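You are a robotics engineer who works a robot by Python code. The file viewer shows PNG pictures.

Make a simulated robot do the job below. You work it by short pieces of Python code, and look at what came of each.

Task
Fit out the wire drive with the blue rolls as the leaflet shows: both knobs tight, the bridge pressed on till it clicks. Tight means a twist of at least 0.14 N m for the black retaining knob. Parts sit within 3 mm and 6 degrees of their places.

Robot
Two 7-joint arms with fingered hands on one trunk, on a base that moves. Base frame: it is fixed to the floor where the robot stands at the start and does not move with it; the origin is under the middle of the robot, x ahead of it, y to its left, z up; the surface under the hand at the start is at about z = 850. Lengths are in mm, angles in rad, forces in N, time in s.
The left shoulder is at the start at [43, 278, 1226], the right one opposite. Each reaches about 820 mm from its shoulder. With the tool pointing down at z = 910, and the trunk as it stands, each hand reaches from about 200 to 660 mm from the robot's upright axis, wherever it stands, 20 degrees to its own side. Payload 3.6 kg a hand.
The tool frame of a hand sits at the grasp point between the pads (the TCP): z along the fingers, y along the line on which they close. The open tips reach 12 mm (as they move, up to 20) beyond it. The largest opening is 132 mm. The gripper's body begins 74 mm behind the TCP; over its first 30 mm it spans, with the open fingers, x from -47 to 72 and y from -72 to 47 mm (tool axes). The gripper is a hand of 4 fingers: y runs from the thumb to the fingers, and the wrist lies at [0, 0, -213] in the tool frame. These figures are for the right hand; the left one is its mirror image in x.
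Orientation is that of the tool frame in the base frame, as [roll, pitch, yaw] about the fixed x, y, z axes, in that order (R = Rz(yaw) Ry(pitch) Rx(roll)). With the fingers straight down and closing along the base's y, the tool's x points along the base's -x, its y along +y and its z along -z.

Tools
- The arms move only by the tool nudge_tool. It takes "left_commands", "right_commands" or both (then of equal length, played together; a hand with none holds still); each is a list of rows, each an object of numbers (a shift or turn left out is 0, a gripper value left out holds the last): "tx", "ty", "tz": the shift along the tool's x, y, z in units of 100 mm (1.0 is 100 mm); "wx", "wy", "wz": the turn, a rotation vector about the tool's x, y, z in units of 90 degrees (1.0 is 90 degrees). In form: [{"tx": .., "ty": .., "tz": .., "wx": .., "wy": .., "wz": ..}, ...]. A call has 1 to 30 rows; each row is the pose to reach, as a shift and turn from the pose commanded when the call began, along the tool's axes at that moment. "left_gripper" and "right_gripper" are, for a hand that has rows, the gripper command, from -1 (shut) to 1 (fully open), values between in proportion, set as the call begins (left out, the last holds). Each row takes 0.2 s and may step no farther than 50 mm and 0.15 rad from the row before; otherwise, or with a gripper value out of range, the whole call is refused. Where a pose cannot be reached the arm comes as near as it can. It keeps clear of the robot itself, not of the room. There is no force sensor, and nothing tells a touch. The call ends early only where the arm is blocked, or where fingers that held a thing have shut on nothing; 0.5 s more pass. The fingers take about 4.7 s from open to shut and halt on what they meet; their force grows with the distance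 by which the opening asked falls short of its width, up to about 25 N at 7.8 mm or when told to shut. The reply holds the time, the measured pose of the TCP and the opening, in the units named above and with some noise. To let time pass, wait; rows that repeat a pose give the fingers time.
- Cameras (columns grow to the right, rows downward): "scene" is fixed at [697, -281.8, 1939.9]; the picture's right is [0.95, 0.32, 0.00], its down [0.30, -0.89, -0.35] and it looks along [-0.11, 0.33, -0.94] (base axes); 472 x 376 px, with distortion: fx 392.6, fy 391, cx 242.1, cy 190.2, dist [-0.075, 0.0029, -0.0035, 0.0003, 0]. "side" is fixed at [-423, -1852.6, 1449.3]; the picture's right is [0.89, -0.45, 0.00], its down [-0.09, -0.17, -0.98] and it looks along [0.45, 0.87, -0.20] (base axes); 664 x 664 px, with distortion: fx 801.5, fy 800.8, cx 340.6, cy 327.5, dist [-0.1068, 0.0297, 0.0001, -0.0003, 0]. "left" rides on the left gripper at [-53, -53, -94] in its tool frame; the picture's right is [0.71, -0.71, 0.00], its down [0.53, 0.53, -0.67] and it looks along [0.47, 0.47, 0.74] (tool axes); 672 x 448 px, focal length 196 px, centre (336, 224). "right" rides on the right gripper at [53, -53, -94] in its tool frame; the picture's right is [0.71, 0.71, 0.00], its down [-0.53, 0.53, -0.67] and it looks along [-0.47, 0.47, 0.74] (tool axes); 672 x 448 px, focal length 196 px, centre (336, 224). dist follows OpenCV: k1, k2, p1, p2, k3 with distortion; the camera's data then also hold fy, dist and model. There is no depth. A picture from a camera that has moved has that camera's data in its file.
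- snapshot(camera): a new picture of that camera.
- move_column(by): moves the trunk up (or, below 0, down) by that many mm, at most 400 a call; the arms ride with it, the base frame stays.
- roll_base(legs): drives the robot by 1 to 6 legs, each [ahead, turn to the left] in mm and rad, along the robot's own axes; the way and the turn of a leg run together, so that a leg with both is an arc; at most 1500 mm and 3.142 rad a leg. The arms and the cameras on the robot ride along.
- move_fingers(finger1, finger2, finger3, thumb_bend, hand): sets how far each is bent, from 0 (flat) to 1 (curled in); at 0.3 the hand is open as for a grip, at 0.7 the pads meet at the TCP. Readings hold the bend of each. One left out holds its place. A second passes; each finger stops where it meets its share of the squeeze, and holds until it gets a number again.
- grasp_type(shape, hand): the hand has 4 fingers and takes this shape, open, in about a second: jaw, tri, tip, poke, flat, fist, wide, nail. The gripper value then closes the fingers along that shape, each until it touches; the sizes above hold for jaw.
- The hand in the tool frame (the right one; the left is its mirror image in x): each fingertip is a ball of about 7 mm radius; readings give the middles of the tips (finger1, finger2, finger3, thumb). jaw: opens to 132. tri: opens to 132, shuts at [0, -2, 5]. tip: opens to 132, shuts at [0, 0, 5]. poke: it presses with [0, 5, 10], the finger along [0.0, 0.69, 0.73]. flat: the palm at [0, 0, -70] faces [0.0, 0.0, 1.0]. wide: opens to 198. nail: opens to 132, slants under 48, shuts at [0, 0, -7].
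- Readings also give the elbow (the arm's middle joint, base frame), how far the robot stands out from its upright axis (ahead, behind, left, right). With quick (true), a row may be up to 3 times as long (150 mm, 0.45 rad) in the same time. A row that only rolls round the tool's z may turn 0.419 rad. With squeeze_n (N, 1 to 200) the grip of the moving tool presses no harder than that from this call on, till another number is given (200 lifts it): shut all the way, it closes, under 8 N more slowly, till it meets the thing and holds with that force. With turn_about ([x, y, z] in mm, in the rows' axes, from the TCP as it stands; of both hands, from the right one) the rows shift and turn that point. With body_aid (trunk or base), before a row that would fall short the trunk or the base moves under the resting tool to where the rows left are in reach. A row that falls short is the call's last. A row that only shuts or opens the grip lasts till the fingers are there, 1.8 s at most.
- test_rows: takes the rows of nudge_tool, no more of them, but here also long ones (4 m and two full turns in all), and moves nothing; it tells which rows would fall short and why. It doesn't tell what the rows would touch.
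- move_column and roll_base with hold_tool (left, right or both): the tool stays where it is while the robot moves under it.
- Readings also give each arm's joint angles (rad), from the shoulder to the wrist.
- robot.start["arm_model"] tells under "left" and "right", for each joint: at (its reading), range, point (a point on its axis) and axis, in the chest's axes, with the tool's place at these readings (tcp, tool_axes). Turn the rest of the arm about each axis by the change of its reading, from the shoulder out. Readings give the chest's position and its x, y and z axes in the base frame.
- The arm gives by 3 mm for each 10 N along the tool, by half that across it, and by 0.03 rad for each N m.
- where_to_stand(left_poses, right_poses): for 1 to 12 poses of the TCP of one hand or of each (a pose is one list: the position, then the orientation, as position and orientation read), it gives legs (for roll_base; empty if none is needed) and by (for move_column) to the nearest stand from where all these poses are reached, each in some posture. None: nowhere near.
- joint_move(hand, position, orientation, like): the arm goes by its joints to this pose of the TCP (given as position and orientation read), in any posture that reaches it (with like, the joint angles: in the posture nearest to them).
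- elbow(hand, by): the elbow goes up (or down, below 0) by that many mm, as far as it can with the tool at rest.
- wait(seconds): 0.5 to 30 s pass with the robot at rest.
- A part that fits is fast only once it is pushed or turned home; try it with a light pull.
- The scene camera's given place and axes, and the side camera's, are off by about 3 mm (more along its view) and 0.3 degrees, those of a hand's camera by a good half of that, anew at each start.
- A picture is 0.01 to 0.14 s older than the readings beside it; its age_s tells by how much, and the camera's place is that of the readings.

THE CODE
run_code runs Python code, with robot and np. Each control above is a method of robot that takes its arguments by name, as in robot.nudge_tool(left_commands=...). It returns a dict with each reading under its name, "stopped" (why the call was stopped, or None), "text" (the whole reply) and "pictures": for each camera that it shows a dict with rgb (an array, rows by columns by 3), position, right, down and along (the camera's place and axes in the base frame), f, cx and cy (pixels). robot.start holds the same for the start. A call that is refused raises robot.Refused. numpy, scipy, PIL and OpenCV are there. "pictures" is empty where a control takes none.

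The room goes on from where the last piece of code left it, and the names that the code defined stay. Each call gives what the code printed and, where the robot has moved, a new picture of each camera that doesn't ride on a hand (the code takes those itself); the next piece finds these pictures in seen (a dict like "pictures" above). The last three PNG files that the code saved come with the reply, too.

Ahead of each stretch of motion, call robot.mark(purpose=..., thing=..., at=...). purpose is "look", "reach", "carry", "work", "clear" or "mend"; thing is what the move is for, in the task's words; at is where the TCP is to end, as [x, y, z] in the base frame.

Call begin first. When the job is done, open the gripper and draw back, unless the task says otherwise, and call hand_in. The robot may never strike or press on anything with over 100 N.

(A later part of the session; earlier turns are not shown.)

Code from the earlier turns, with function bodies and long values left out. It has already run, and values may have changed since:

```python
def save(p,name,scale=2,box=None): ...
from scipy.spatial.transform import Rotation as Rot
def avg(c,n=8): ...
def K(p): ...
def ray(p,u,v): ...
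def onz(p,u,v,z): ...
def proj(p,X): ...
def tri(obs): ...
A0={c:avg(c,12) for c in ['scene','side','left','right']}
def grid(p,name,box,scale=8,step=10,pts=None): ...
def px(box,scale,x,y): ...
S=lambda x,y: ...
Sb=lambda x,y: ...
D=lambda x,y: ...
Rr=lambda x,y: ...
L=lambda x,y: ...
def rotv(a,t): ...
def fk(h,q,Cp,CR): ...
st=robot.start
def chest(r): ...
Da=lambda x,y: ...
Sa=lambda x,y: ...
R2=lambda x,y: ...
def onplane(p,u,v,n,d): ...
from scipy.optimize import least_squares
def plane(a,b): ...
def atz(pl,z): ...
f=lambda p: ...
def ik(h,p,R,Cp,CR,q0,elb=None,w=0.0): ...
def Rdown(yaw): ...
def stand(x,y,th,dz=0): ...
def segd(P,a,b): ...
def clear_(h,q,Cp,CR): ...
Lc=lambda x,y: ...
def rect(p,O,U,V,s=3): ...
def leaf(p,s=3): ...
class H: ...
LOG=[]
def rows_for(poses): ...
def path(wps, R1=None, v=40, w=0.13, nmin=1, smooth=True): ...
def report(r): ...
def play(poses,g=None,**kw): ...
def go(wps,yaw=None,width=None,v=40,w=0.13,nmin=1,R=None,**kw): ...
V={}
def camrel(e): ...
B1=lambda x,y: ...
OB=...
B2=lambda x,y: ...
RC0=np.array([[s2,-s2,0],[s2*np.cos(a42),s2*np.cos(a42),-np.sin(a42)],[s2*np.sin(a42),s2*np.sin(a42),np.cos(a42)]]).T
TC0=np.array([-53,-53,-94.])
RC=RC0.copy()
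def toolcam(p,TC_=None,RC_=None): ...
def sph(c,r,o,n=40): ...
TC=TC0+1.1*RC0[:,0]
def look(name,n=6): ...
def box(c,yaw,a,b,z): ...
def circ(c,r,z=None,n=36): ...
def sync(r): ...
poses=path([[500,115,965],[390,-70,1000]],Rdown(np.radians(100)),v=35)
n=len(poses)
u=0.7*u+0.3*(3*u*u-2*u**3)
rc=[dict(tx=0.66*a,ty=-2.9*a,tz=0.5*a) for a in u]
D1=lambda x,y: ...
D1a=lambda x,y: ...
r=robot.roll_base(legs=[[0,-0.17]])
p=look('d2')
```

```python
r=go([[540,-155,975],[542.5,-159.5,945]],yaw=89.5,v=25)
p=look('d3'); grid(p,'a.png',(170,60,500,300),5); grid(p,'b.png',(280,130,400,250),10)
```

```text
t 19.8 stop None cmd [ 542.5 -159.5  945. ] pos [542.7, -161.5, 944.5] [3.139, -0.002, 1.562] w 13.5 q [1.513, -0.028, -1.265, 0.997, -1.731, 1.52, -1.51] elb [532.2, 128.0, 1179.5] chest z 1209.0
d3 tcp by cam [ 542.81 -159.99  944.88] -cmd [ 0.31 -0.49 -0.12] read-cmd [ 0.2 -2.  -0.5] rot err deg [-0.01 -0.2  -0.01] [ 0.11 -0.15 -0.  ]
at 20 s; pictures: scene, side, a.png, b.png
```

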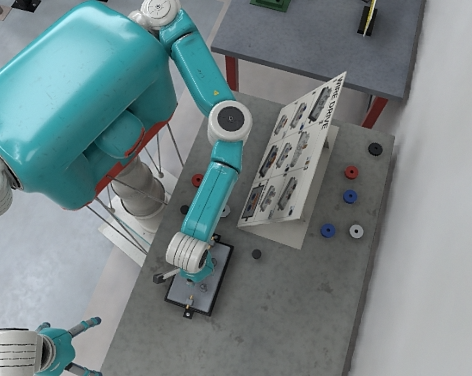

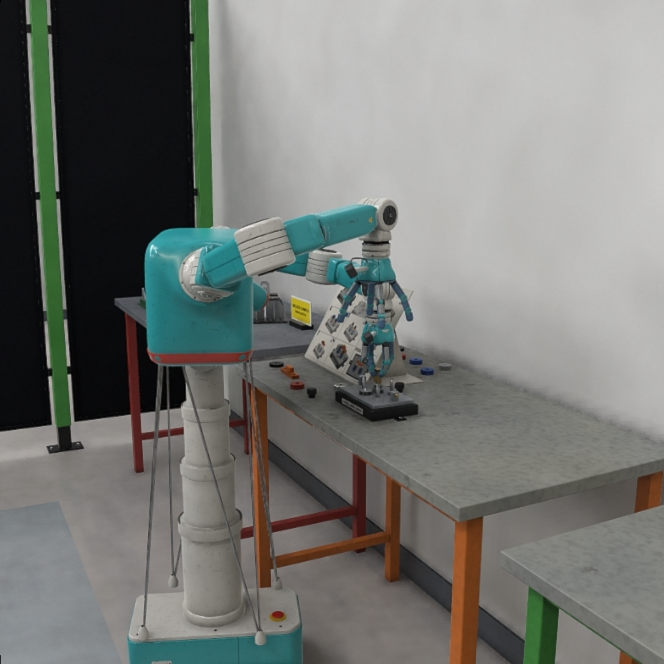

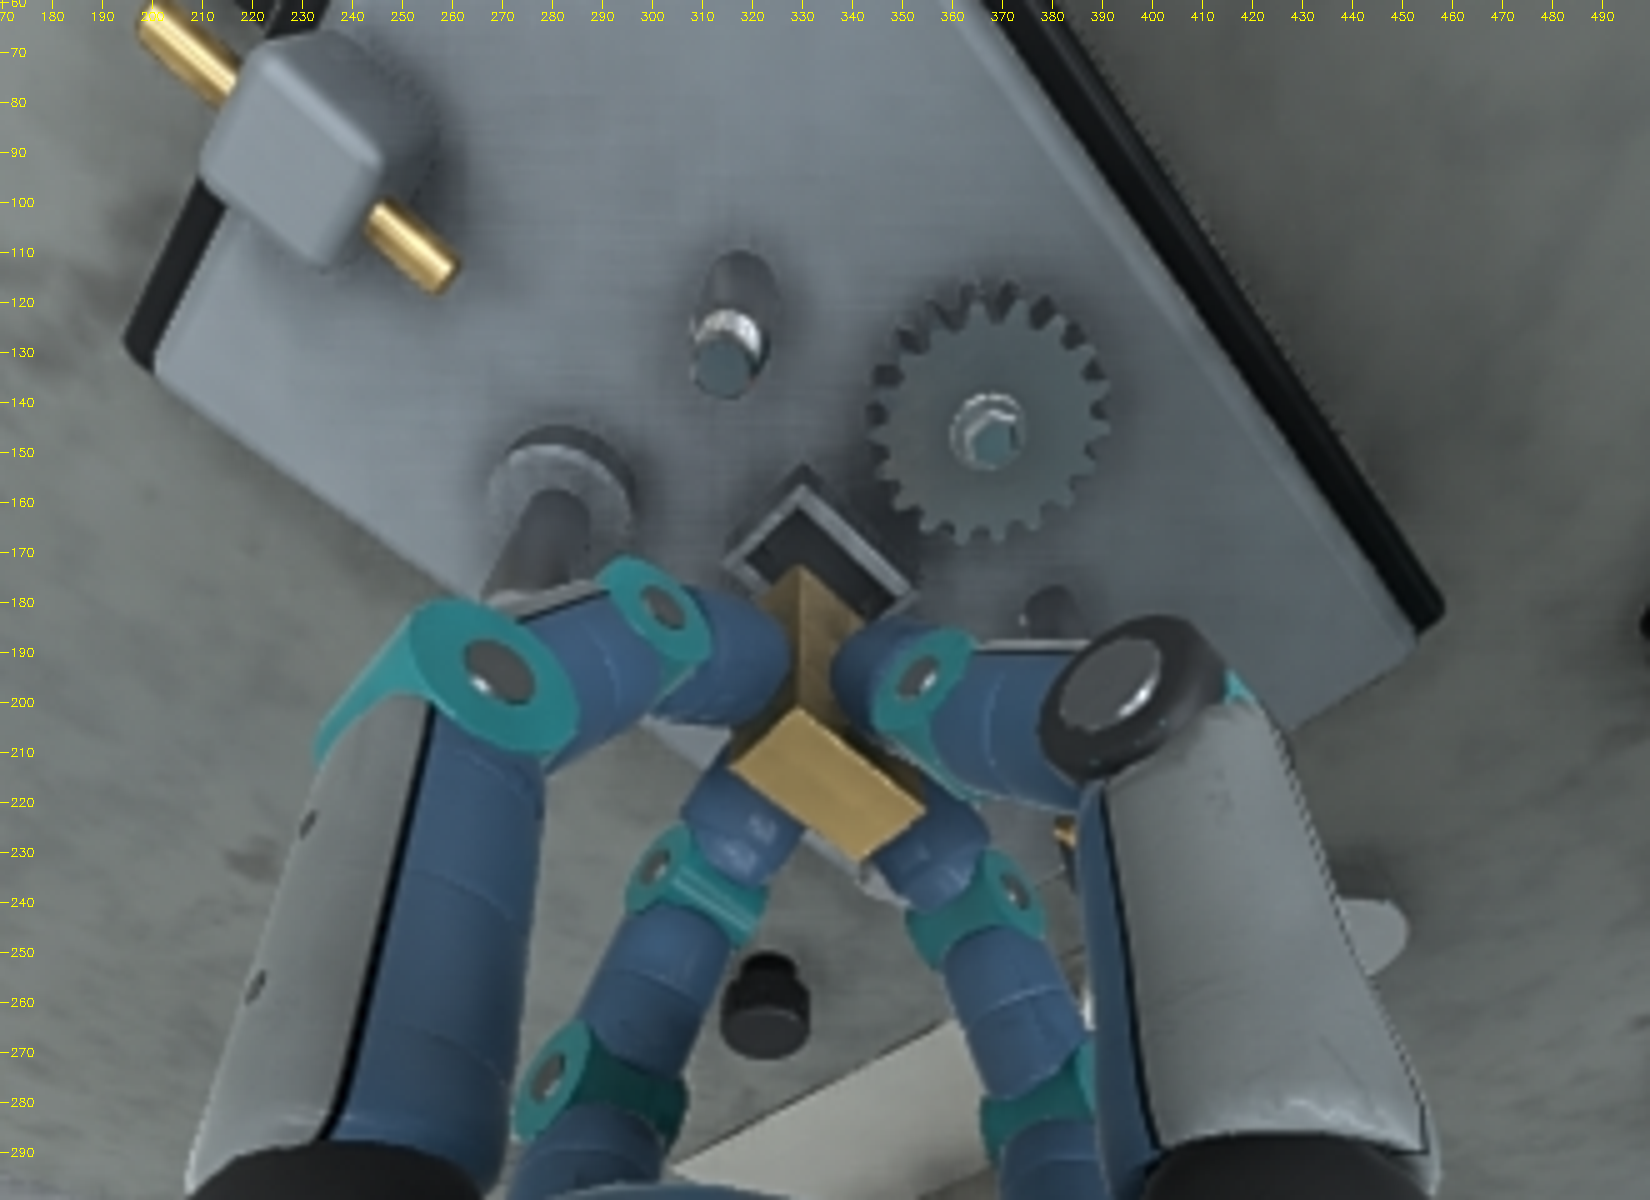

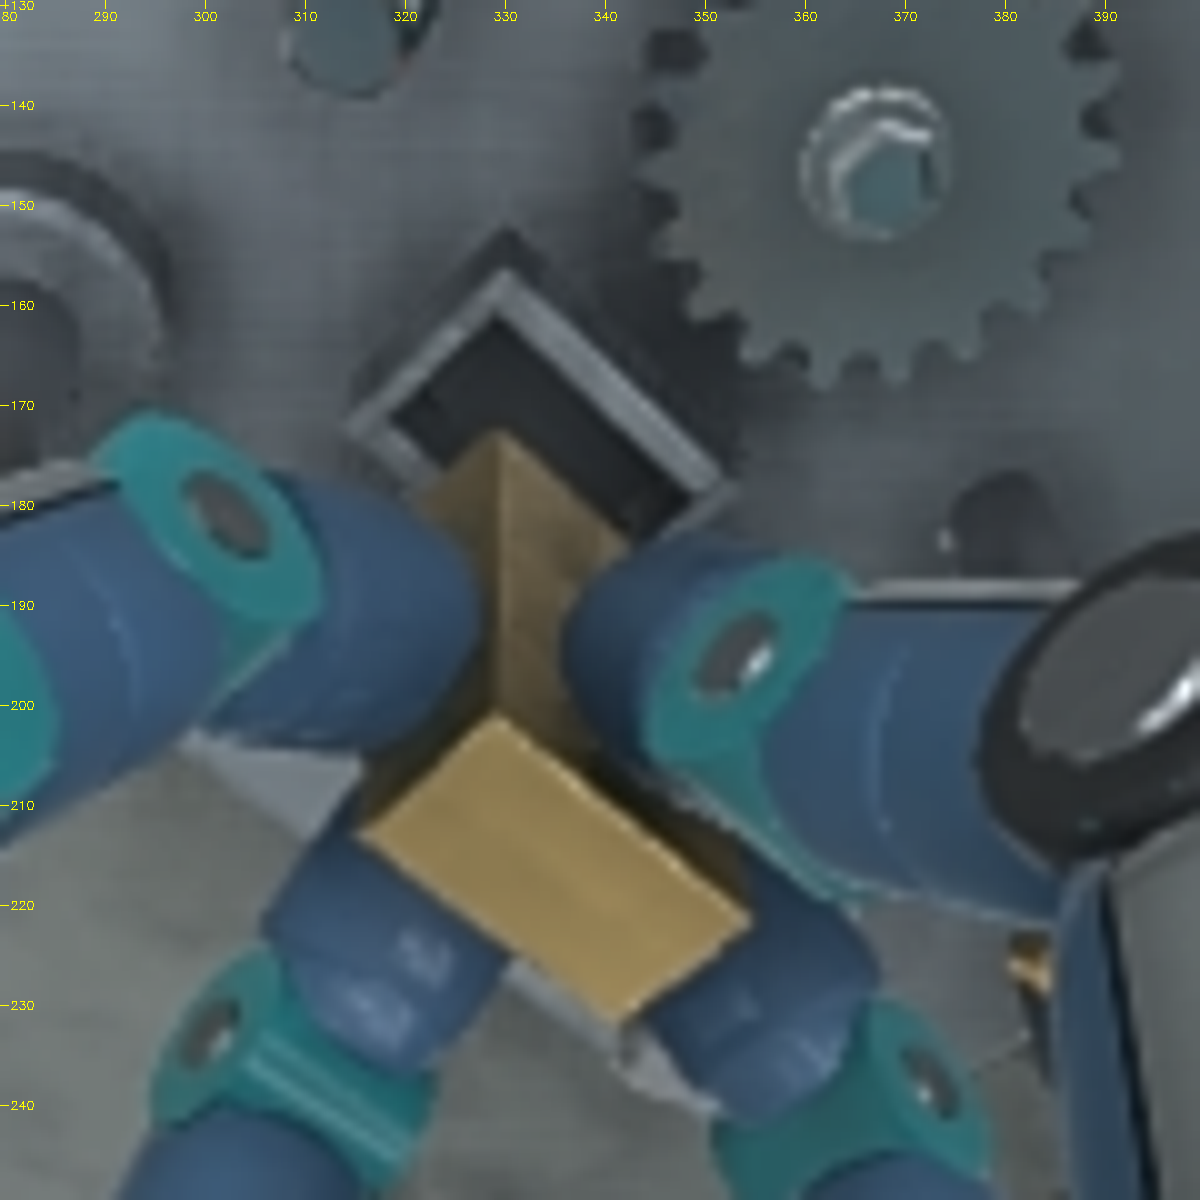

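```python
OBS={}
def ob(view,box_,scale,**kw):
    for k,xy in kw.items(): OBS[(view,k)]=px(box_,scale,*xy)
ob('d1',(200,10),12,p0=(272,131),p1=(680,545),p2=(533,800),p3=(140,428),i0=(283,208),i1=(627,557),i2=(524,742),i3=(190,412),FL=(1001,749),BL=(612,1319))
ob('d1',(120,0),6,BR=(135,154),hex=(815,22),boltL=(1305,842),cFL=(1577,485))
ob('d2',(120,0),5,p0=(722,628),p1=(848,714),p2=(805,783),p3=(686,704),FL=(964,783),FR=(560,518),BR=(477,745),hex=(839,564),boltL=(1184,902),cFL=(1355,676),cBR=(231,620))
ob('d3',(170,60),5,FR=(722,366),cFL=(1447,607),cBR=(123,345),knob2=(765,1031))
ob('d3',(280,130),10,p0=(506,269),p1=(735,487),p3=(343,425),i0=(496,318),i3=(386,418),i1=(692,499),hex=(883,184))
ob('d1',(0,0),2,red=(961,332),bh0=(958,444),g1=(1001,529))
def adopt(name,p,r,cmd=None):
    p=dict(p); p['cx']=335.5; p['cy']=223.5
    Rc=np.array([p['right'],p['down'],p['along']]).T; U,_,Vt=np.linalg.svd(Rc); p['Rt']=U@Vt@RC0.T; p['pt']=p['position']-p['Rt']@TC0
    p['read']=np.array(r['left_position']); p['readR']=Rot.from_euler('xyz',r['left_orientation']).as_matrix(); V[name]=p
adopt('s0',A0['left'],st); adopt('s1',V['b1'],LOG[0]['r']); adopt('s2',V['b2'],LOG[1]['r'])
for k,o in OB.items():
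    OBS[('s0',k)]=o[0][1:]; OBS[('s1',k)]=o[1][1:]
OBS[('s0','red')]=Lc(1110,297)[1:]; ob('s2',(0,0),2,red=(946,27))
ob('s2',(325,60),12,t0=(203,484),t1=(352,220),t2=(737,512),t3=(581,749),u1=(306,147))
ob('b3',(280,140),10,t0=(377,497),t1=(498,386),t2=(723,585),t3=(600,682),u1=(508,166))
SYM=[(239.5,427.3,-36.5,-36.5,5),(280.3,387.3,36.5,36.5,5),(319.6,347.6,11.8,11.8,3.2),(313.6,354.0,14.5,14.5,4),(308.6,359.6,-14.5,-14.5,4)]
PT={}
def ba(verbose=True):
    global TC,RC
    views=sorted({v for v,k in OBS}); 
    from collections import Counter
    cnt=Counter(k for v,k in OBS); keys=sorted(k for k in cnt if cnt[k]>1)
    for k in keys:
        if k not in PT: PT[k]=tri([(V[v],)+OBS[(v,kk)] for v,kk in OBS if kk==k])[0]
    items=[(views.index(v),keys.index(k),*uv) for (v,k),uv in OBS.items() if k in keys]
    vi=np.array([i[0] for i in items]); ki=np.array([i[1] for i in items]); uv=np.array([i[2:] for i in items])
    p0=np.array([(V[v]['pt']+V[v]['read'])/2 for v in views]); R0=np.array([Rot.from_matrix([V[v]['Rt'],V[v]['readR']]).mean().as_matrix() for v in views])
    nv=len(views)
    def un(x):
        tc=TC0+x[:3]; rc=Rot.from_rotvec(x[3:6]).as_matrix()@RC0
        d=x[6:6+6*nv].reshape(nv,6); X=x[6+6*nv:].reshape(-1,3)
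        Rt=Rot.from_rotvec(d[:,3:]).as_matrix()@R0; pt=p0+d[:,:3]
        return tc,rc,d,X,Rt,pt
    def f(x):
        tc,rc,d,X,Rt,pt=un(x)
        cp=pt+Rt@tc; cR=Rt@rc
        c=np.einsum('nij,ni->nj',cR[vi],X[ki]-cp[vi]); e=195.7*c[:,:2]/c[:,2:]+[335.5,223.5]-uv
        s=np.array(SYM); cs=(s[:,2:]-tc)@rc; es=195.7*cs[:,0]/cs[:,2]+335.5-(s[:,0]+s[:,1])/2
        cs0=(s[:,2:]-TC0)@RC0; ev=195.7*(cs[:,1]/cs[:,2]-cs0[:,1]/cs0[:,2])-0.3
        g=lambda k:X[keys.index(k)]
        lev=[g(a)[2]-g(b)[2] for a,b in LEVEL if a in keys and b in keys]
        return np.r_[e.ravel()/0.35,es/0.3,ev/1.0,x[:3]/2,x[3:6]/0.004,(d/[.8,.8,.8,.0015,.0015,.0015]).ravel(),np.array(lev)/0.1]
    x0=np.r_[np.zeros(6+6*nv),np.concatenate([PT[k] for k in keys])]
    o=least_squares(f,x0,loss='soft_l1',f_scale=2,x_scale='jac')
    TC,RC,d,X,Rt,pt=un(o.x)
    for k,x in zip(keys,X): PT[k]=x
    for i,v in enumerate(views):
        p=V[v]; p['ptb']=pt[i]; p['Rtb']=Rt[i]; p['position']=pt[i]+Rt[i]@TC; p['right'],p['down'],p['along']=(Rt[i]@RC).T
        if verbose: print(v,pt[i],'d',d[i,:3],np.degrees(d[i,3:]))
    e=o.fun[:2*len(items)].reshape(-1,2)*0.35
    print('TC',TC,'rot',np.degrees(o.x[3:6]),'rms',np.sqrt((e**2).mean()))
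    for it,ee in zip(items,e):
        if np.linalg.norm(ee)>0.9: print('  bad',views[it[0]],keys[it[1]],ee)
    if verbose:
        for k in keys: print(k,PT[k])
LEVEL=[('p0','p1'),('p1','p2'),('p2','p3'),('p0','i0'),('p0','i1'),('p0','i3'),('FL','FR'),('BL','BR'),('t0','t1'),('t1','t2'),('t2','t3'),('bh0','bh1'),('br0','t0'),('br1','t0'),('br2','t0'),('br3','t0'),('cFL','cBR')]
ba()
```

```text
b3 [500.87 115.25 903.18] d [ 0.04 -0.07  0.2 ] [ 0.    0.01 -0.  ]
d1 [541.5  -53.72 998.85] d [0.64 0.27 0.38] [ 0.06 -0.01  0.02]
d2 [ 513.01 -106.37  999.42] d [-0.6  -0.46 -0.1 ] [-0.   -0.    0.03]
d3 [ 542.31 -160.43  944.82] d [-0.45  0.31  0.12] [ 0.    0.02 -0.02]
s0 [ 513.19  282.99 1114.15] d [ 0.74 -0.06  0.3 ] [-0.   -0.03  0.01]
s1 [ 523.38  204.39 1042.06] d [-0.1  -0.14 -0.9 ] [-0.02 -0.01  0.  ]
s2 [533.82 159.09 917.63] d [-0.22  0.13 -0.1 ] [ 0. -0. -0.]
TC [-52.81 -53.58 -94.48] rot [ 0.17  0.   -0.28] rms 0.2164401979899397
  bad d2 p3 [-0.49  1.12]
BR [ 563.78 -195.98  925.62]
FL [ 522.67 -123.7   920.66]
FR [ 522.79 -195.79  920.67]
bh0 [469.67 198.95 859.81]
bh1 [473.38 270.74 859.81]
boltL [543.25 -47.64 853.87]
br0 [542.52 151.92 883.65]
br1 [531.99 146.81 883.64]
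br2 [522.34 166.52 883.64]
br3 [533.12 171.81 883.65]
cBR [ 601.85 -258.93  872.1 ]
cFL [472.38 -60.78 872.1 ]
g1 [478.52 354.21 855.75]
hex [ 509.65 -159.33  900.89]
i0 [ 536.99 -170.88  896.24]
i1 [ 536.86 -148.6   896.22]
i3 [ 549.57 -171.01  896.21]
p0 [ 534.01 -172.7   896.21]
p1 [ 533.88 -146.52  896.18]
p2 [ 552.19 -146.72  896.15]
p3 [ 552.29 -172.9   896.14]
red [435.24  99.04 862.05]
t0 [511.88 110.1  883.64]
t1 [502.74 102.65 883.64]
t2 [488.5  119.32 883.64]
t3 [497.6  127.07 883.64]
u1 [502.65 102.64 848.76]
at 20 s; pictures: none, as the robot has not moved
```

```python
p=V['d3']
uv=np.array([px((280,130),10,*xy) for xy in [(355,835),(497,712),(755,920),(620,1029),(500,427)]])
M=np.array([[-11,-6,0],[-11,6,0],[11,6,0],[11,-6,0],[-11,6,-35.]])
def fb(x):
    R=Rot.from_rotvec([x[3],x[4],0]).as_matrix()@rotv(np.array([0,0,1.]),x[5]); return R,M@R.T+x[:3]
for sig in (0.002,0.03):
    o=least_squares(lambda x:np.r_[(proj(p,fb(x)[1])-uv).ravel()/0.3,x[3:5]/sig,(x[2]-(944.82+3.8))/0.8],[542,-160,948,0,0,1.57])
    R=fb(o.x)[0]; print(o.x[:3],np.degrees(o.x[3:]),'foot',o.x[:3]+R@[0,0,-35],o.fun)
```

```text
[ 542.15 -159.01  949.04] [ 0.01 -0.09 90.66] foot [ 542.2  -159.01  914.04] [ 0.18  0.7  -1.19  1.85  0.38  0.48 -0.83 -2.36  1.73 -1.2   0.13 -0.8   0.53]
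[ 541.78 -159.29  949.5 ] [ 0.29 -1.48 90.17] foot [ 542.68 -159.12  914.51] [ 0.23  0.18 -0.33  0.38  0.83  0.34 -0.92 -1.57  0.2   0.43  0.17 -0.86  1.1 ]
at 20 s; pictures: none, as the robot has not moved
```

```python
def zof(p,uv,xy):
    o,r=ray(p,*uv); t=(np.array(xy[:2])-o[:2])@r[:2]/(r[:2]@r[:2]); return o+r*t
print('plate',zof(p,px((280,130),10,507,226),PT['p0']))
r=go(H.p+[0.6,-0.7,-16.5],yaw=89.3,v=10)
p=look('d4'); grid(p,'a.png',(290,125,400,245),11)
```

```text
plate [ 534.06 -172.76  888.28]
t 20.7 stop None cmd [ 543.1 -160.2  928.5] pos [543.0, -160.9, 927.6] [3.138, 0.002, 1.56] w 13.5 q [1.489, -0.045, -1.285, 0.97, -1.745, 1.489, -1.524] elb [530.6, 128.5, 1170.6] chest z 1209.0
d4 tcp by cam [ 542.04 -160.55  927.14] -cmd [-1.06 -0.35 -1.36] read-cmd [-0.1 -0.7 -0.9] rot err deg [-0.15 -0.08  0.15] [-0.12 -0.2   0.08]
at 21 s; pictures: scene, side, a.png
```

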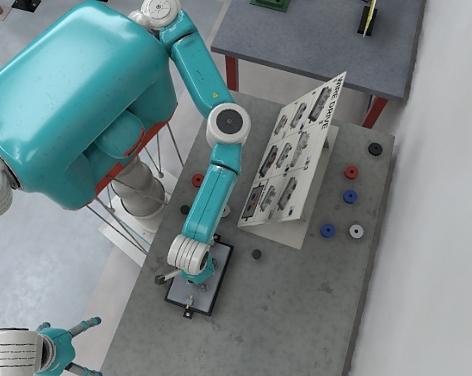

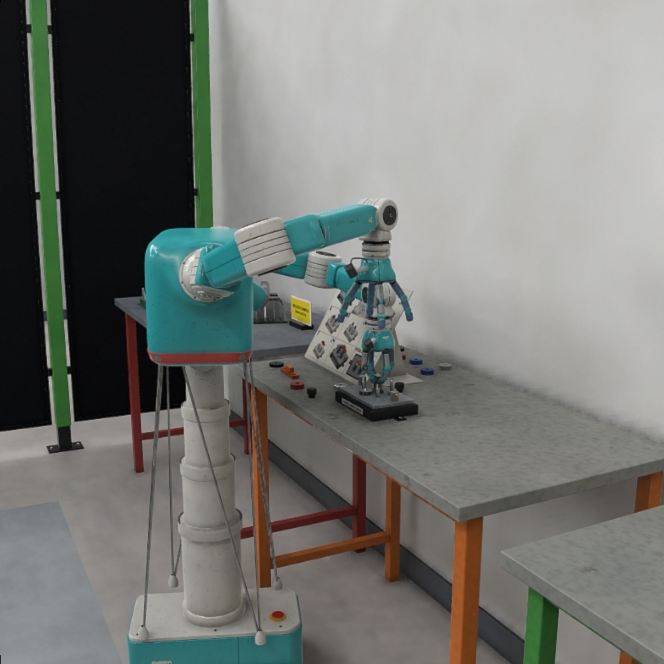

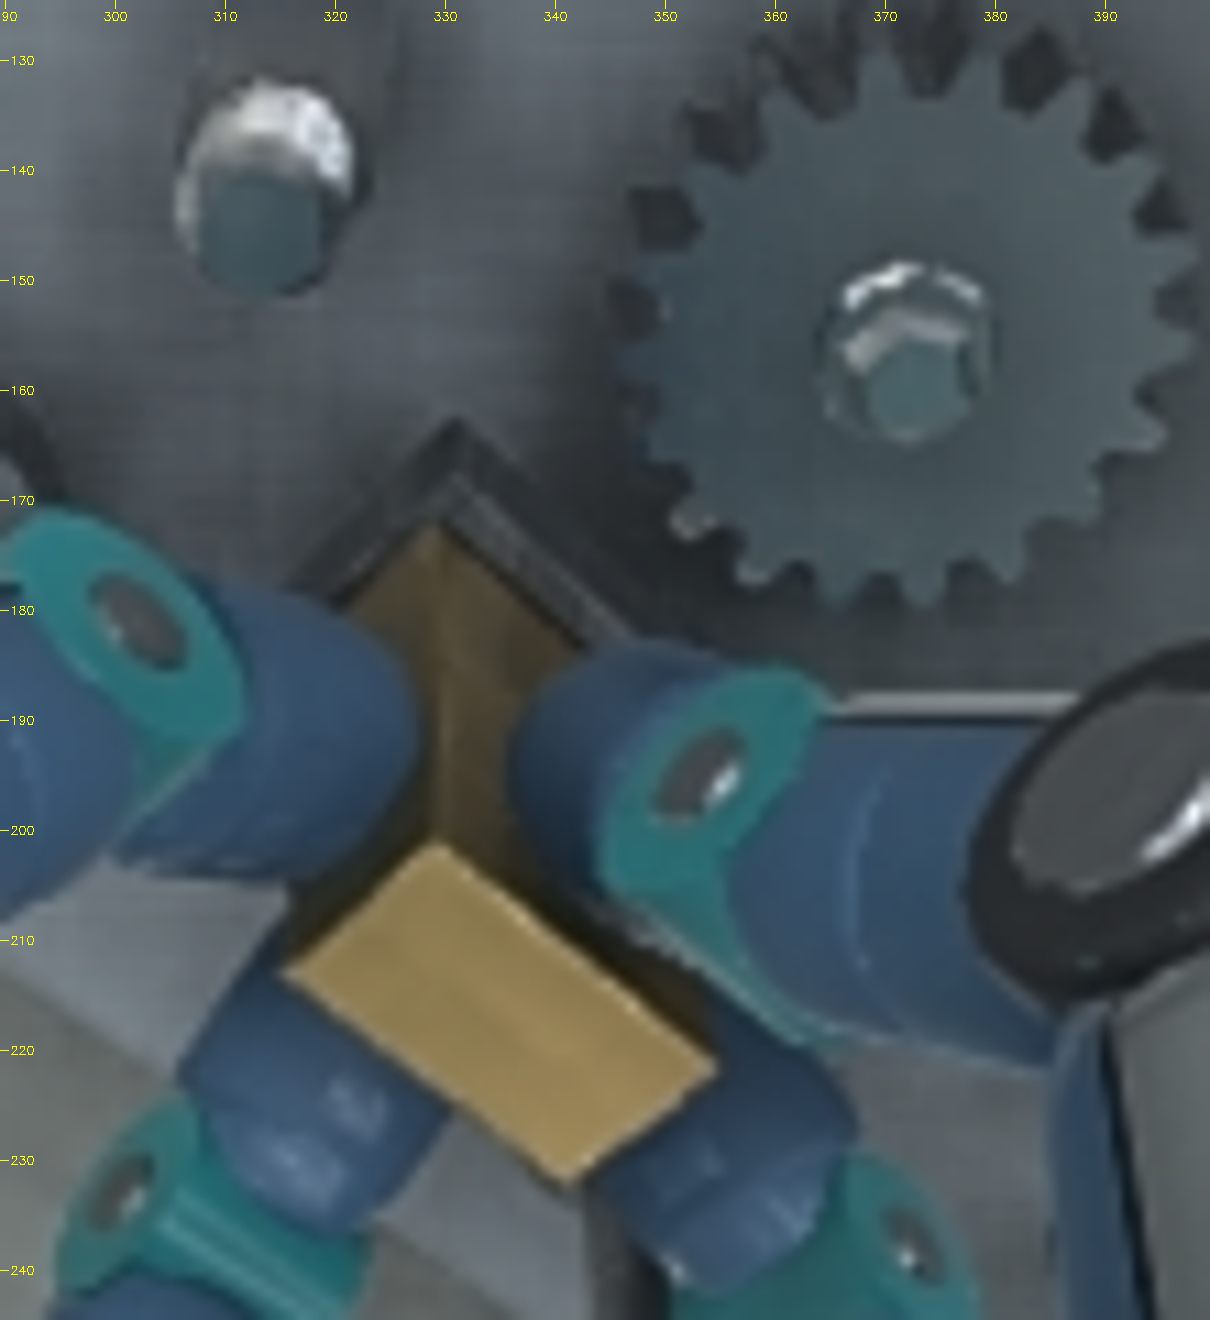

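```python
r=go(H.p+[-0.1,0.2,-9.8],v=5)
print(r['left_fingertips'])
p=look('d5'); grid(p,'a.png',(290,125,400,245),11)
```

```text
t 21.8 stop None cmd [ 543.  -160.   918.7] pos [543.3, -160.6, 919.1] [3.138, 0.002, 1.562] w 13.4 q [1.475, -0.049, -1.297, 0.962, -1.754, 1.475, -1.527] elb [528.9, 127.2, 1166.0] chest z 1209.0
[[-14.3, 0.2, 5.1], [-0.7, 9.1, 4.5], [14.7, -0.3, 3.8], [0.5, -11.1, 5.4]]
d5 tcp by cam [ 542.58 -159.89  917.44] -cmd [-0.42  0.11 -1.26] read-cmd [ 0.3 -0.6  0.4] rot err deg [-0.15 -0.09  0.12] [-0.12 -0.2   0.2 ]
at 22 s; pictures: scene, side, a.png
```

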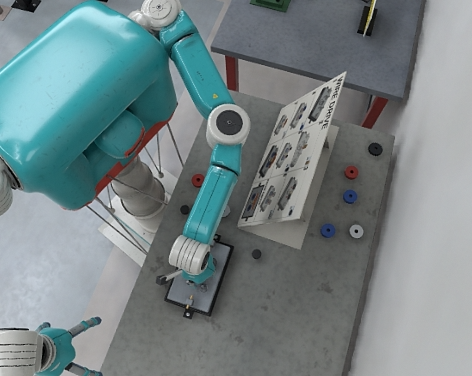

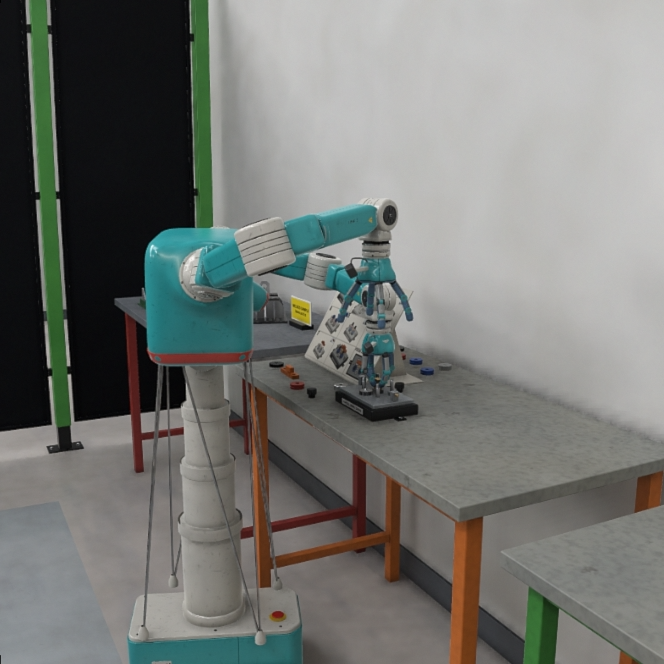

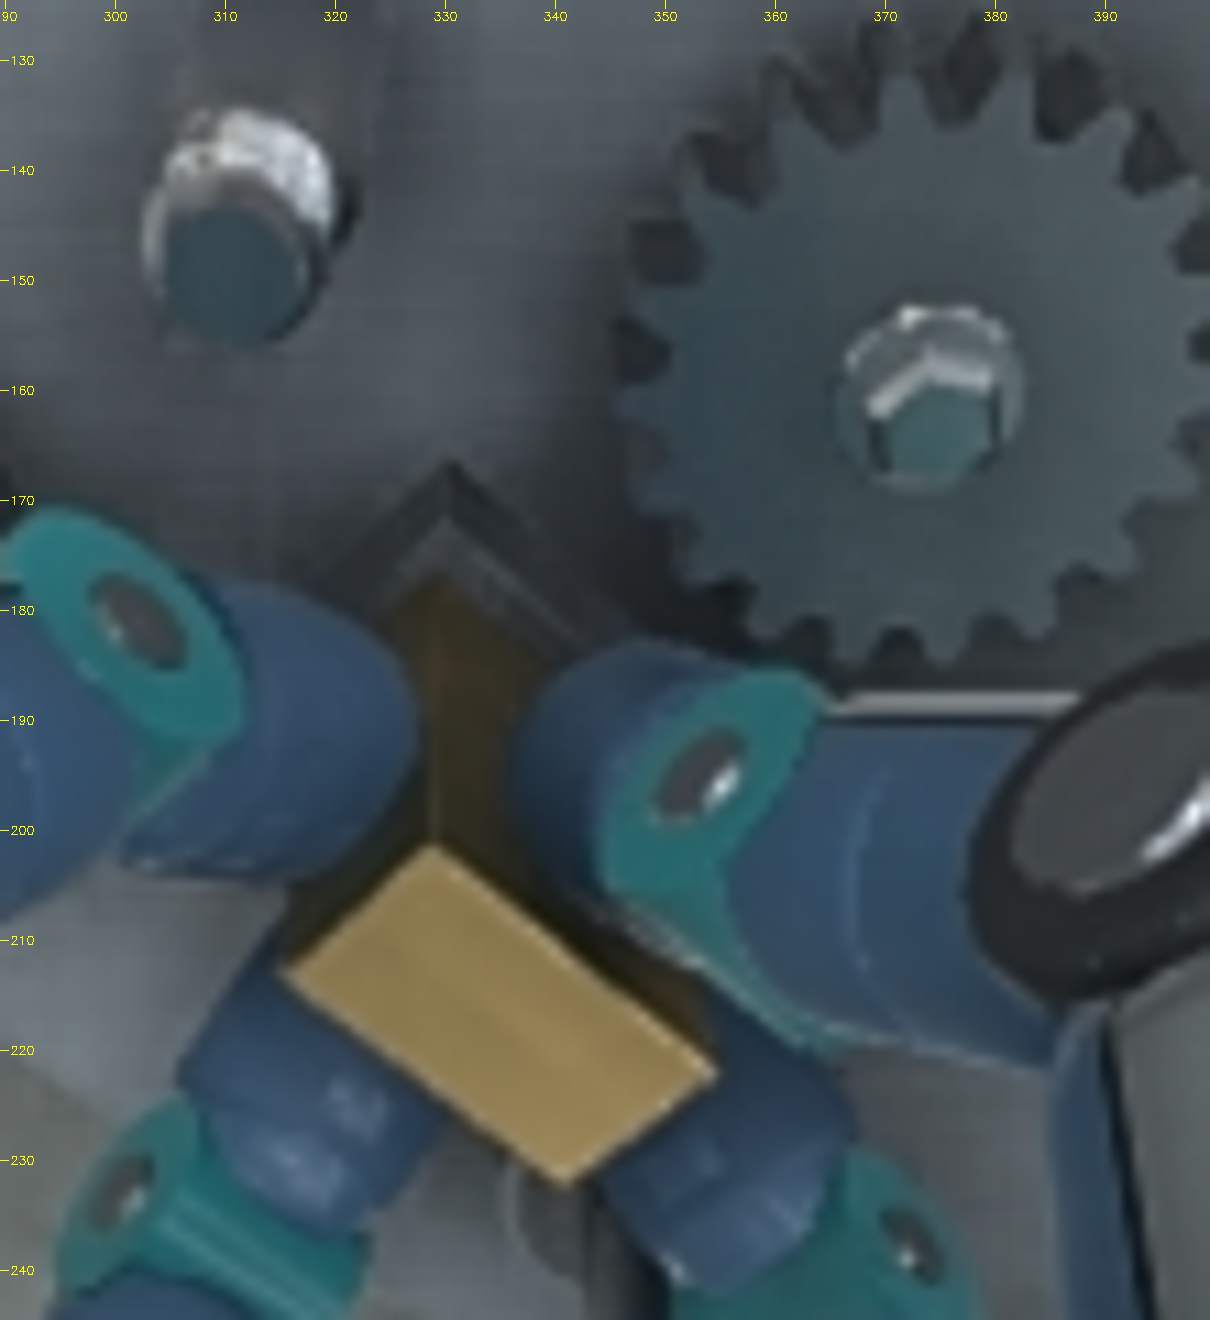

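```python
ob('d5',(290,125),11,FR=(235,278),hex=(935,432),p0=(443,517),i0=(436,566))
ob('d4',(290,125),11,FR=(260,236),hex=(914,392),p0=(454,470))
ba(False); p=V['d5']; print(p['ptb'],V['d4']['ptb'], 'guide top',p['ptb'][2]+4.5)
for e in LOG: print(e['r']['left_width'],e['r']['left_bend'],e['r']['left_fingertips'])
grid(toolcam(p),'a.png',(270,150,400,260),9,pts=np.vstack([sph(t,7,TC) for t in p['tips']]))
s=avg('side',6); grid(s,'b.png',(335,330,425,430),12)
```

```text
TC [-52.81 -53.54 -94.48] rot [ 0.19  0.01 -0.27] rms 0.22442036080850938
  bad d2 p3 [-0.48  1.04]
[ 543.26 -160.07  918.62] [ 542.44 -161.29  927.27] guide top 923.1214355167546
95.7 [0.4, 0.4, 0.4, 0.41] [[-56.1, -1.1, 5.3], [-0.2, 55.8, 5.1], [56.4, 0.1, 5.3], [-0.3, -57.1, 5.4]]
46.5 [0.6, 0.6, 0.6, 0.55] [[-23.6, -0.6, 2.9], [0.5, 23.5, 3.0], [24.1, -0.2, 3.7], [0.3, -29.2, 3.8]]
47.5 [0.56, 0.56, 0.56, 0.55] [[-29.5, -0.4, 5.3], [0.1, 30.3, 4.7], [29.8, -0.1, 4.8], [0.1, -30.9, 5.3]]
48.0 [0.56, 0.56, 0.56, 0.55] [[-29.5, -0.4, 5.3], [0.1, 30.3, 4.7], [29.8, -0.1, 4.8], [0.1, -30.9, 5.3]]
13.4 [0.65, 0.7, 0.66, 0.66] [[-14.2, 0.5, 4.5], [0.4, 8.8, 4.0], [14.3, 0.6, 4.0], [0.5, -11.1, 5.4]]
13.0 [0.65, 0.69, 0.66, 0.66] [[-14.2, 0.5, 4.5], [-0.7, 9.1, 4.5], [14.9, 0.2, 5.4], [0.5, -11.1, 5.4]]
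13.5 [0.65, 0.69, 0.66, 0.66] [[-15.1, -0.2, 3.9], [-0.7, 9.1, 4.5], [14.7, -0.3, 3.8], [0.5, -11.1, 5.4]]
13.5 [0.65, 0.69, 0.66, 0.66] [[-15.1, -0.2, 3.9], [-0.7, 9.1, 4.5], [14.7, -0.3, 3.8], [0.5, -11.1, 5.4]]
13.4 [0.65, 0.69, 0.66, 0.66] [[-14.3, 0.2, 5.1], [-0.7, 9.1, 4.5], [14.7, -0.3, 3.8], [0.5, -11.1, 5.4]]
at 22 s; pictures: a.png, b.png
```

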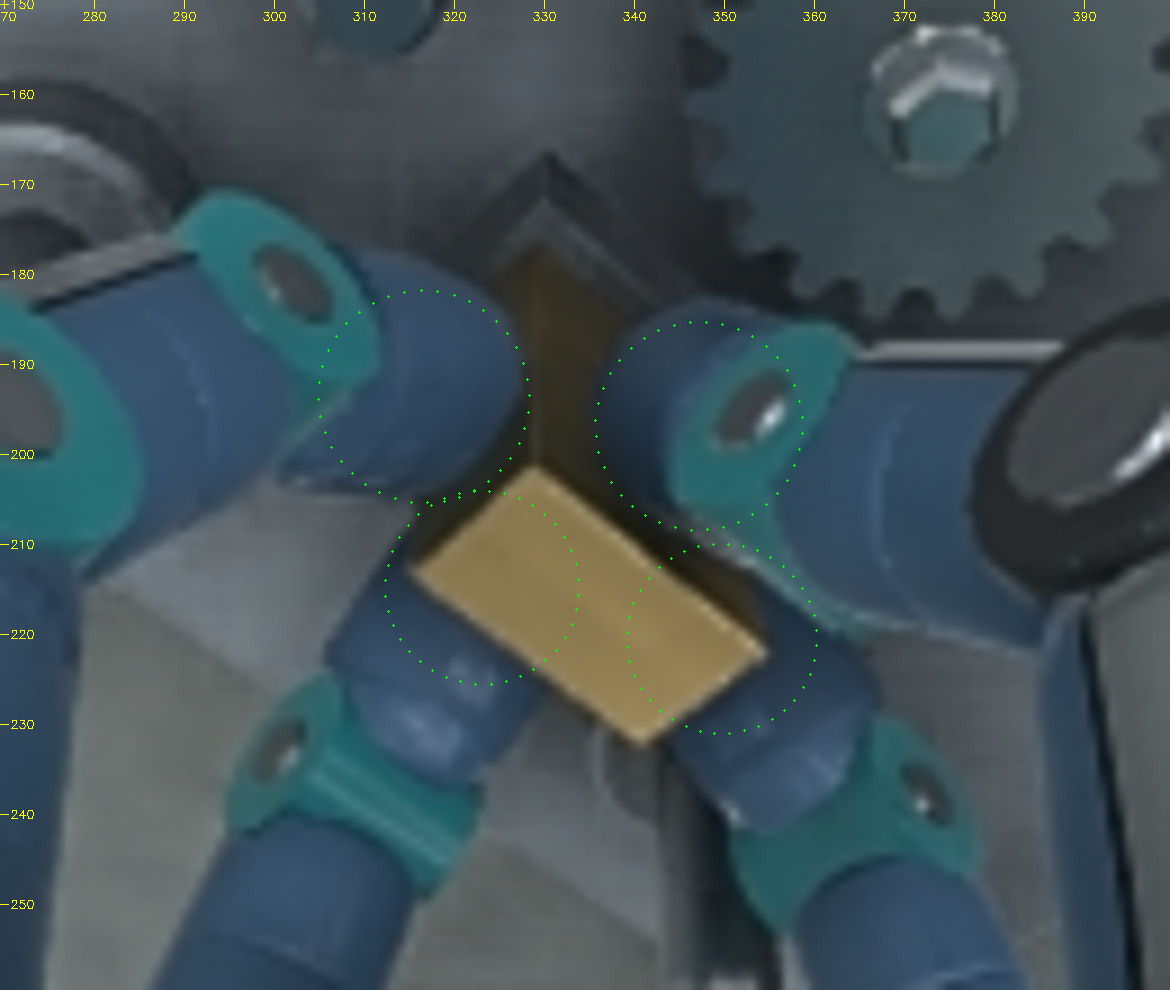

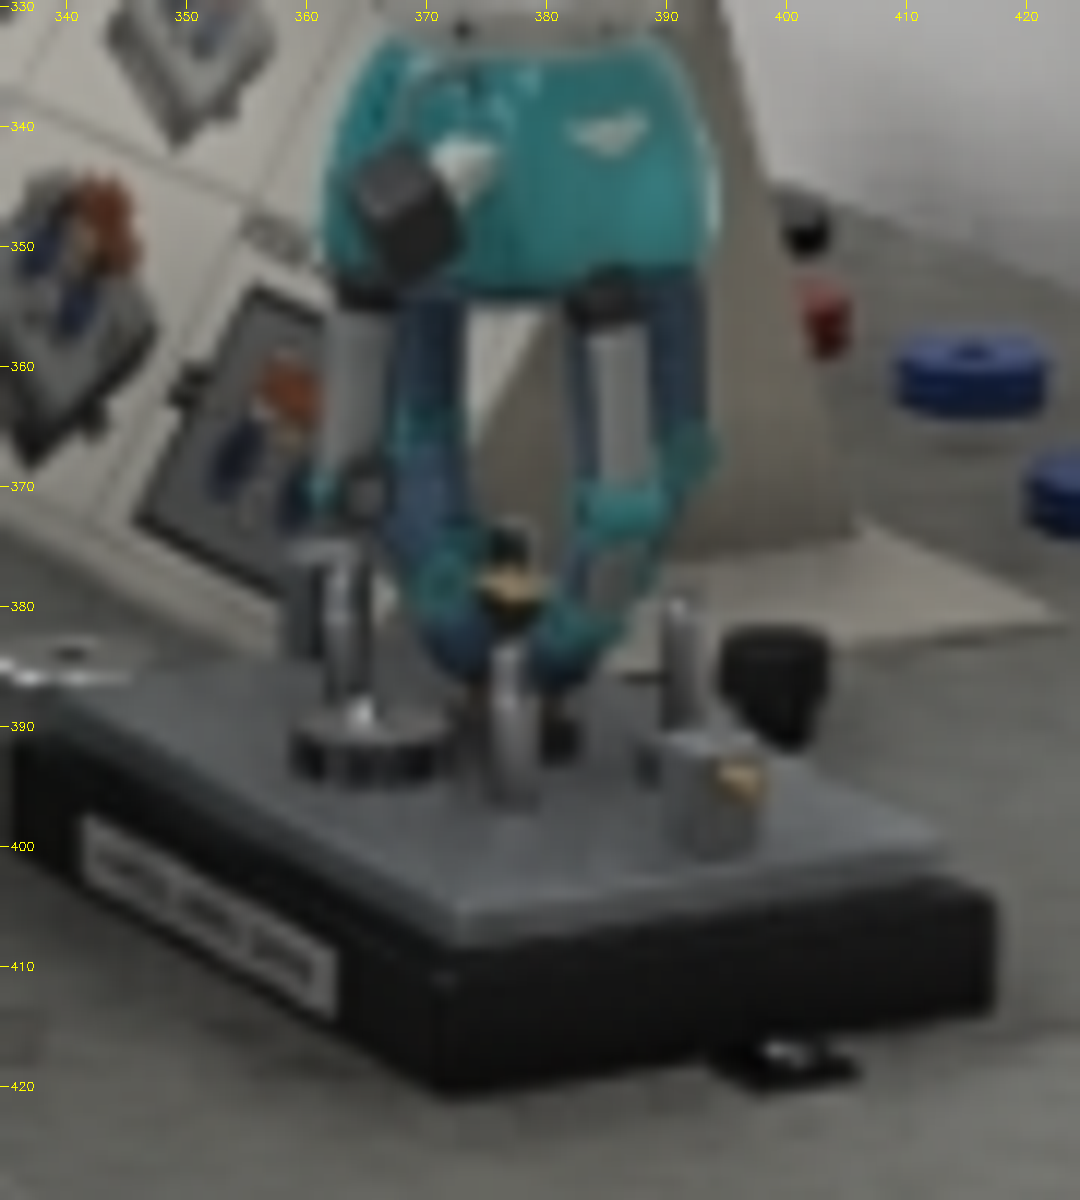

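```python
robot.mark(purpose='clear',thing='brass wire guide',at=[543,-160,970])
r=play([(H.p,H.R)],g=36/66-1)
print(r['left_fingertips'])
p=look('d6'); grid(p,'a.png',(270,125,410,265),8)
poses=path([[543,-160,975],[490,300,960],[478.5,354.2,900],[478.5,354.2,861]],Rdown(np.radians(66)),v=45)
print(len(poses),robot.test_rows(left_commands=rows_for(poses))['text'])
```

```text
t 23.0 stop None cmd [ 543.  -160.   918.7] pos [543.1, -160.8, 918.7] [3.138, 0.002, 1.562] w 37.3 q [1.475, -0.051, -1.299, 0.96, -1.754, 1.473, -1.529] elb [528.9, 127.2, 1166.0] chest z 1209.0
[[-25.3, 0.0, 5.5], [-0.6, 23.3, 5.5], [25.2, 0.1, 4.9], [0.4, -23.4, 5.5]]
d6 tcp by cam [ 542.45 -159.99  917.03] -cmd [-0.55  0.01 -1.67] read-cmd [ 0.1 -0.8  0. ] rot err deg [-0.15 -0.07  0.11] [-0.12 -0.2   0.2 ]
16 left hand would fall short: row 11, 12, 13, 14, 15, 16 (row 11: joint 4, 6 at its end (1 is at the shoulder); short by 19.0 mm and 0.017 rad; the last pose is in reach with the trunk moved by 50.0 mm; with body_aid the robot looks for a place from which the rows are in reach)
left fingertips at the last pose, as now bent (base frame): [[469.0, 331.0, 856.0], [501.0, 344.0, 856.0], [489.0, 377.0, 856.0], [457.0, 364.0, 856.0]]
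at 23 s; pictures: scene, side, a.png
```

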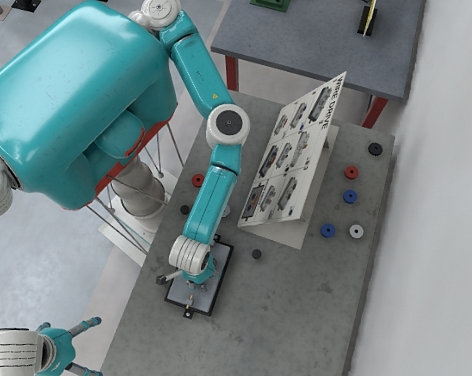

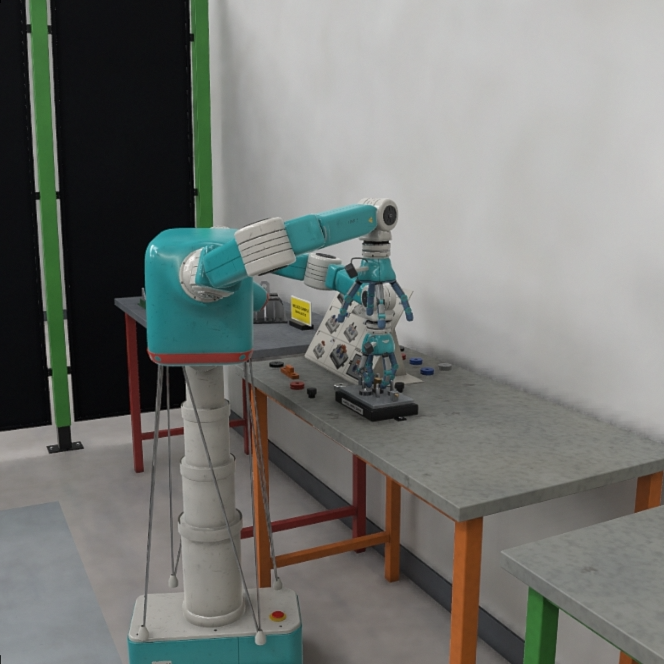

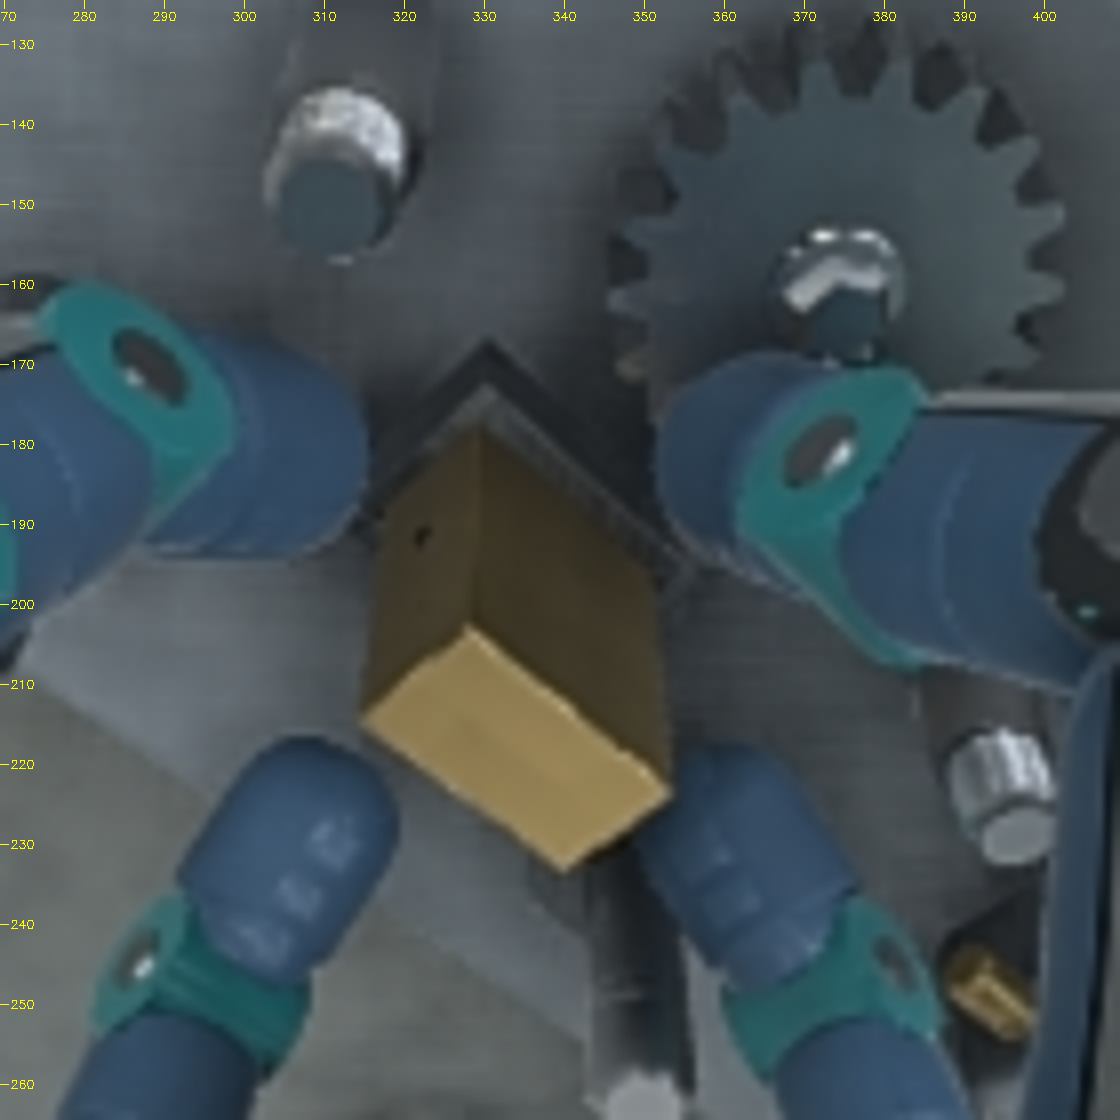

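```python
ob('d6',(270,125),8,FR=(334,210),hex=(847,320),p0=(487,383),FL=(1017,837),BL=(641,1108))
pc,Rc_=H.p.copy(),H.R.copy()
r=robot.move_column(by=75); sync(r); print(pc,H.p-pc,np.degrees(Rot.from_matrix(H.R@Rc_.T).as_rotvec()))
p=look('d7'); grid(p,'a.png',(230,60,430,230),7)
poses=path([[520,100,955],[500,310,915],[478.5,354.2,892],[478.5,354.2,861]],Rdown(np.radians(66)),v=45)
print(len(poses),robot.test_rows(left_commands=rows_for(poses))['text'])
```

```text
t 24.4 stop None cmd [ 542.97 -160.5   993.37] pos [543.5, -160.4, 993.4] [3.138, 0.002, 1.562] w 37.3 q [1.562, -0.04, -1.459, 0.946, -1.567, 1.368, -1.527] elb [529.2, 125.4, 1262.8] chest z 1283.4
base [170.2, 89.8, -0.344] right [391.8, -413.6, 1214.9] [129.5, -494.0, 1339.6]
[ 543.  -160.   918.7] [-0.03 -0.5  74.67] [-0.17 -0.22  0.23]
d7 tcp by cam [ 542.18 -160.65  993.32] -cmd [-0.79 -0.15 -0.05] read-cmd [0.53 0.1  0.03] rot err deg [-0.05 -0.01  0.04] [ 0.05  0.01 -0.04]
15 every row is in reach
left fingertips at the last pose, as now bent (base frame): [[471.0, 332.0, 858.0], [504.0, 345.0, 858.0], [491.0, 378.0, 858.0], [458.0, 365.0, 858.0]]
at 24 s; pictures: scene, side, a.png
```

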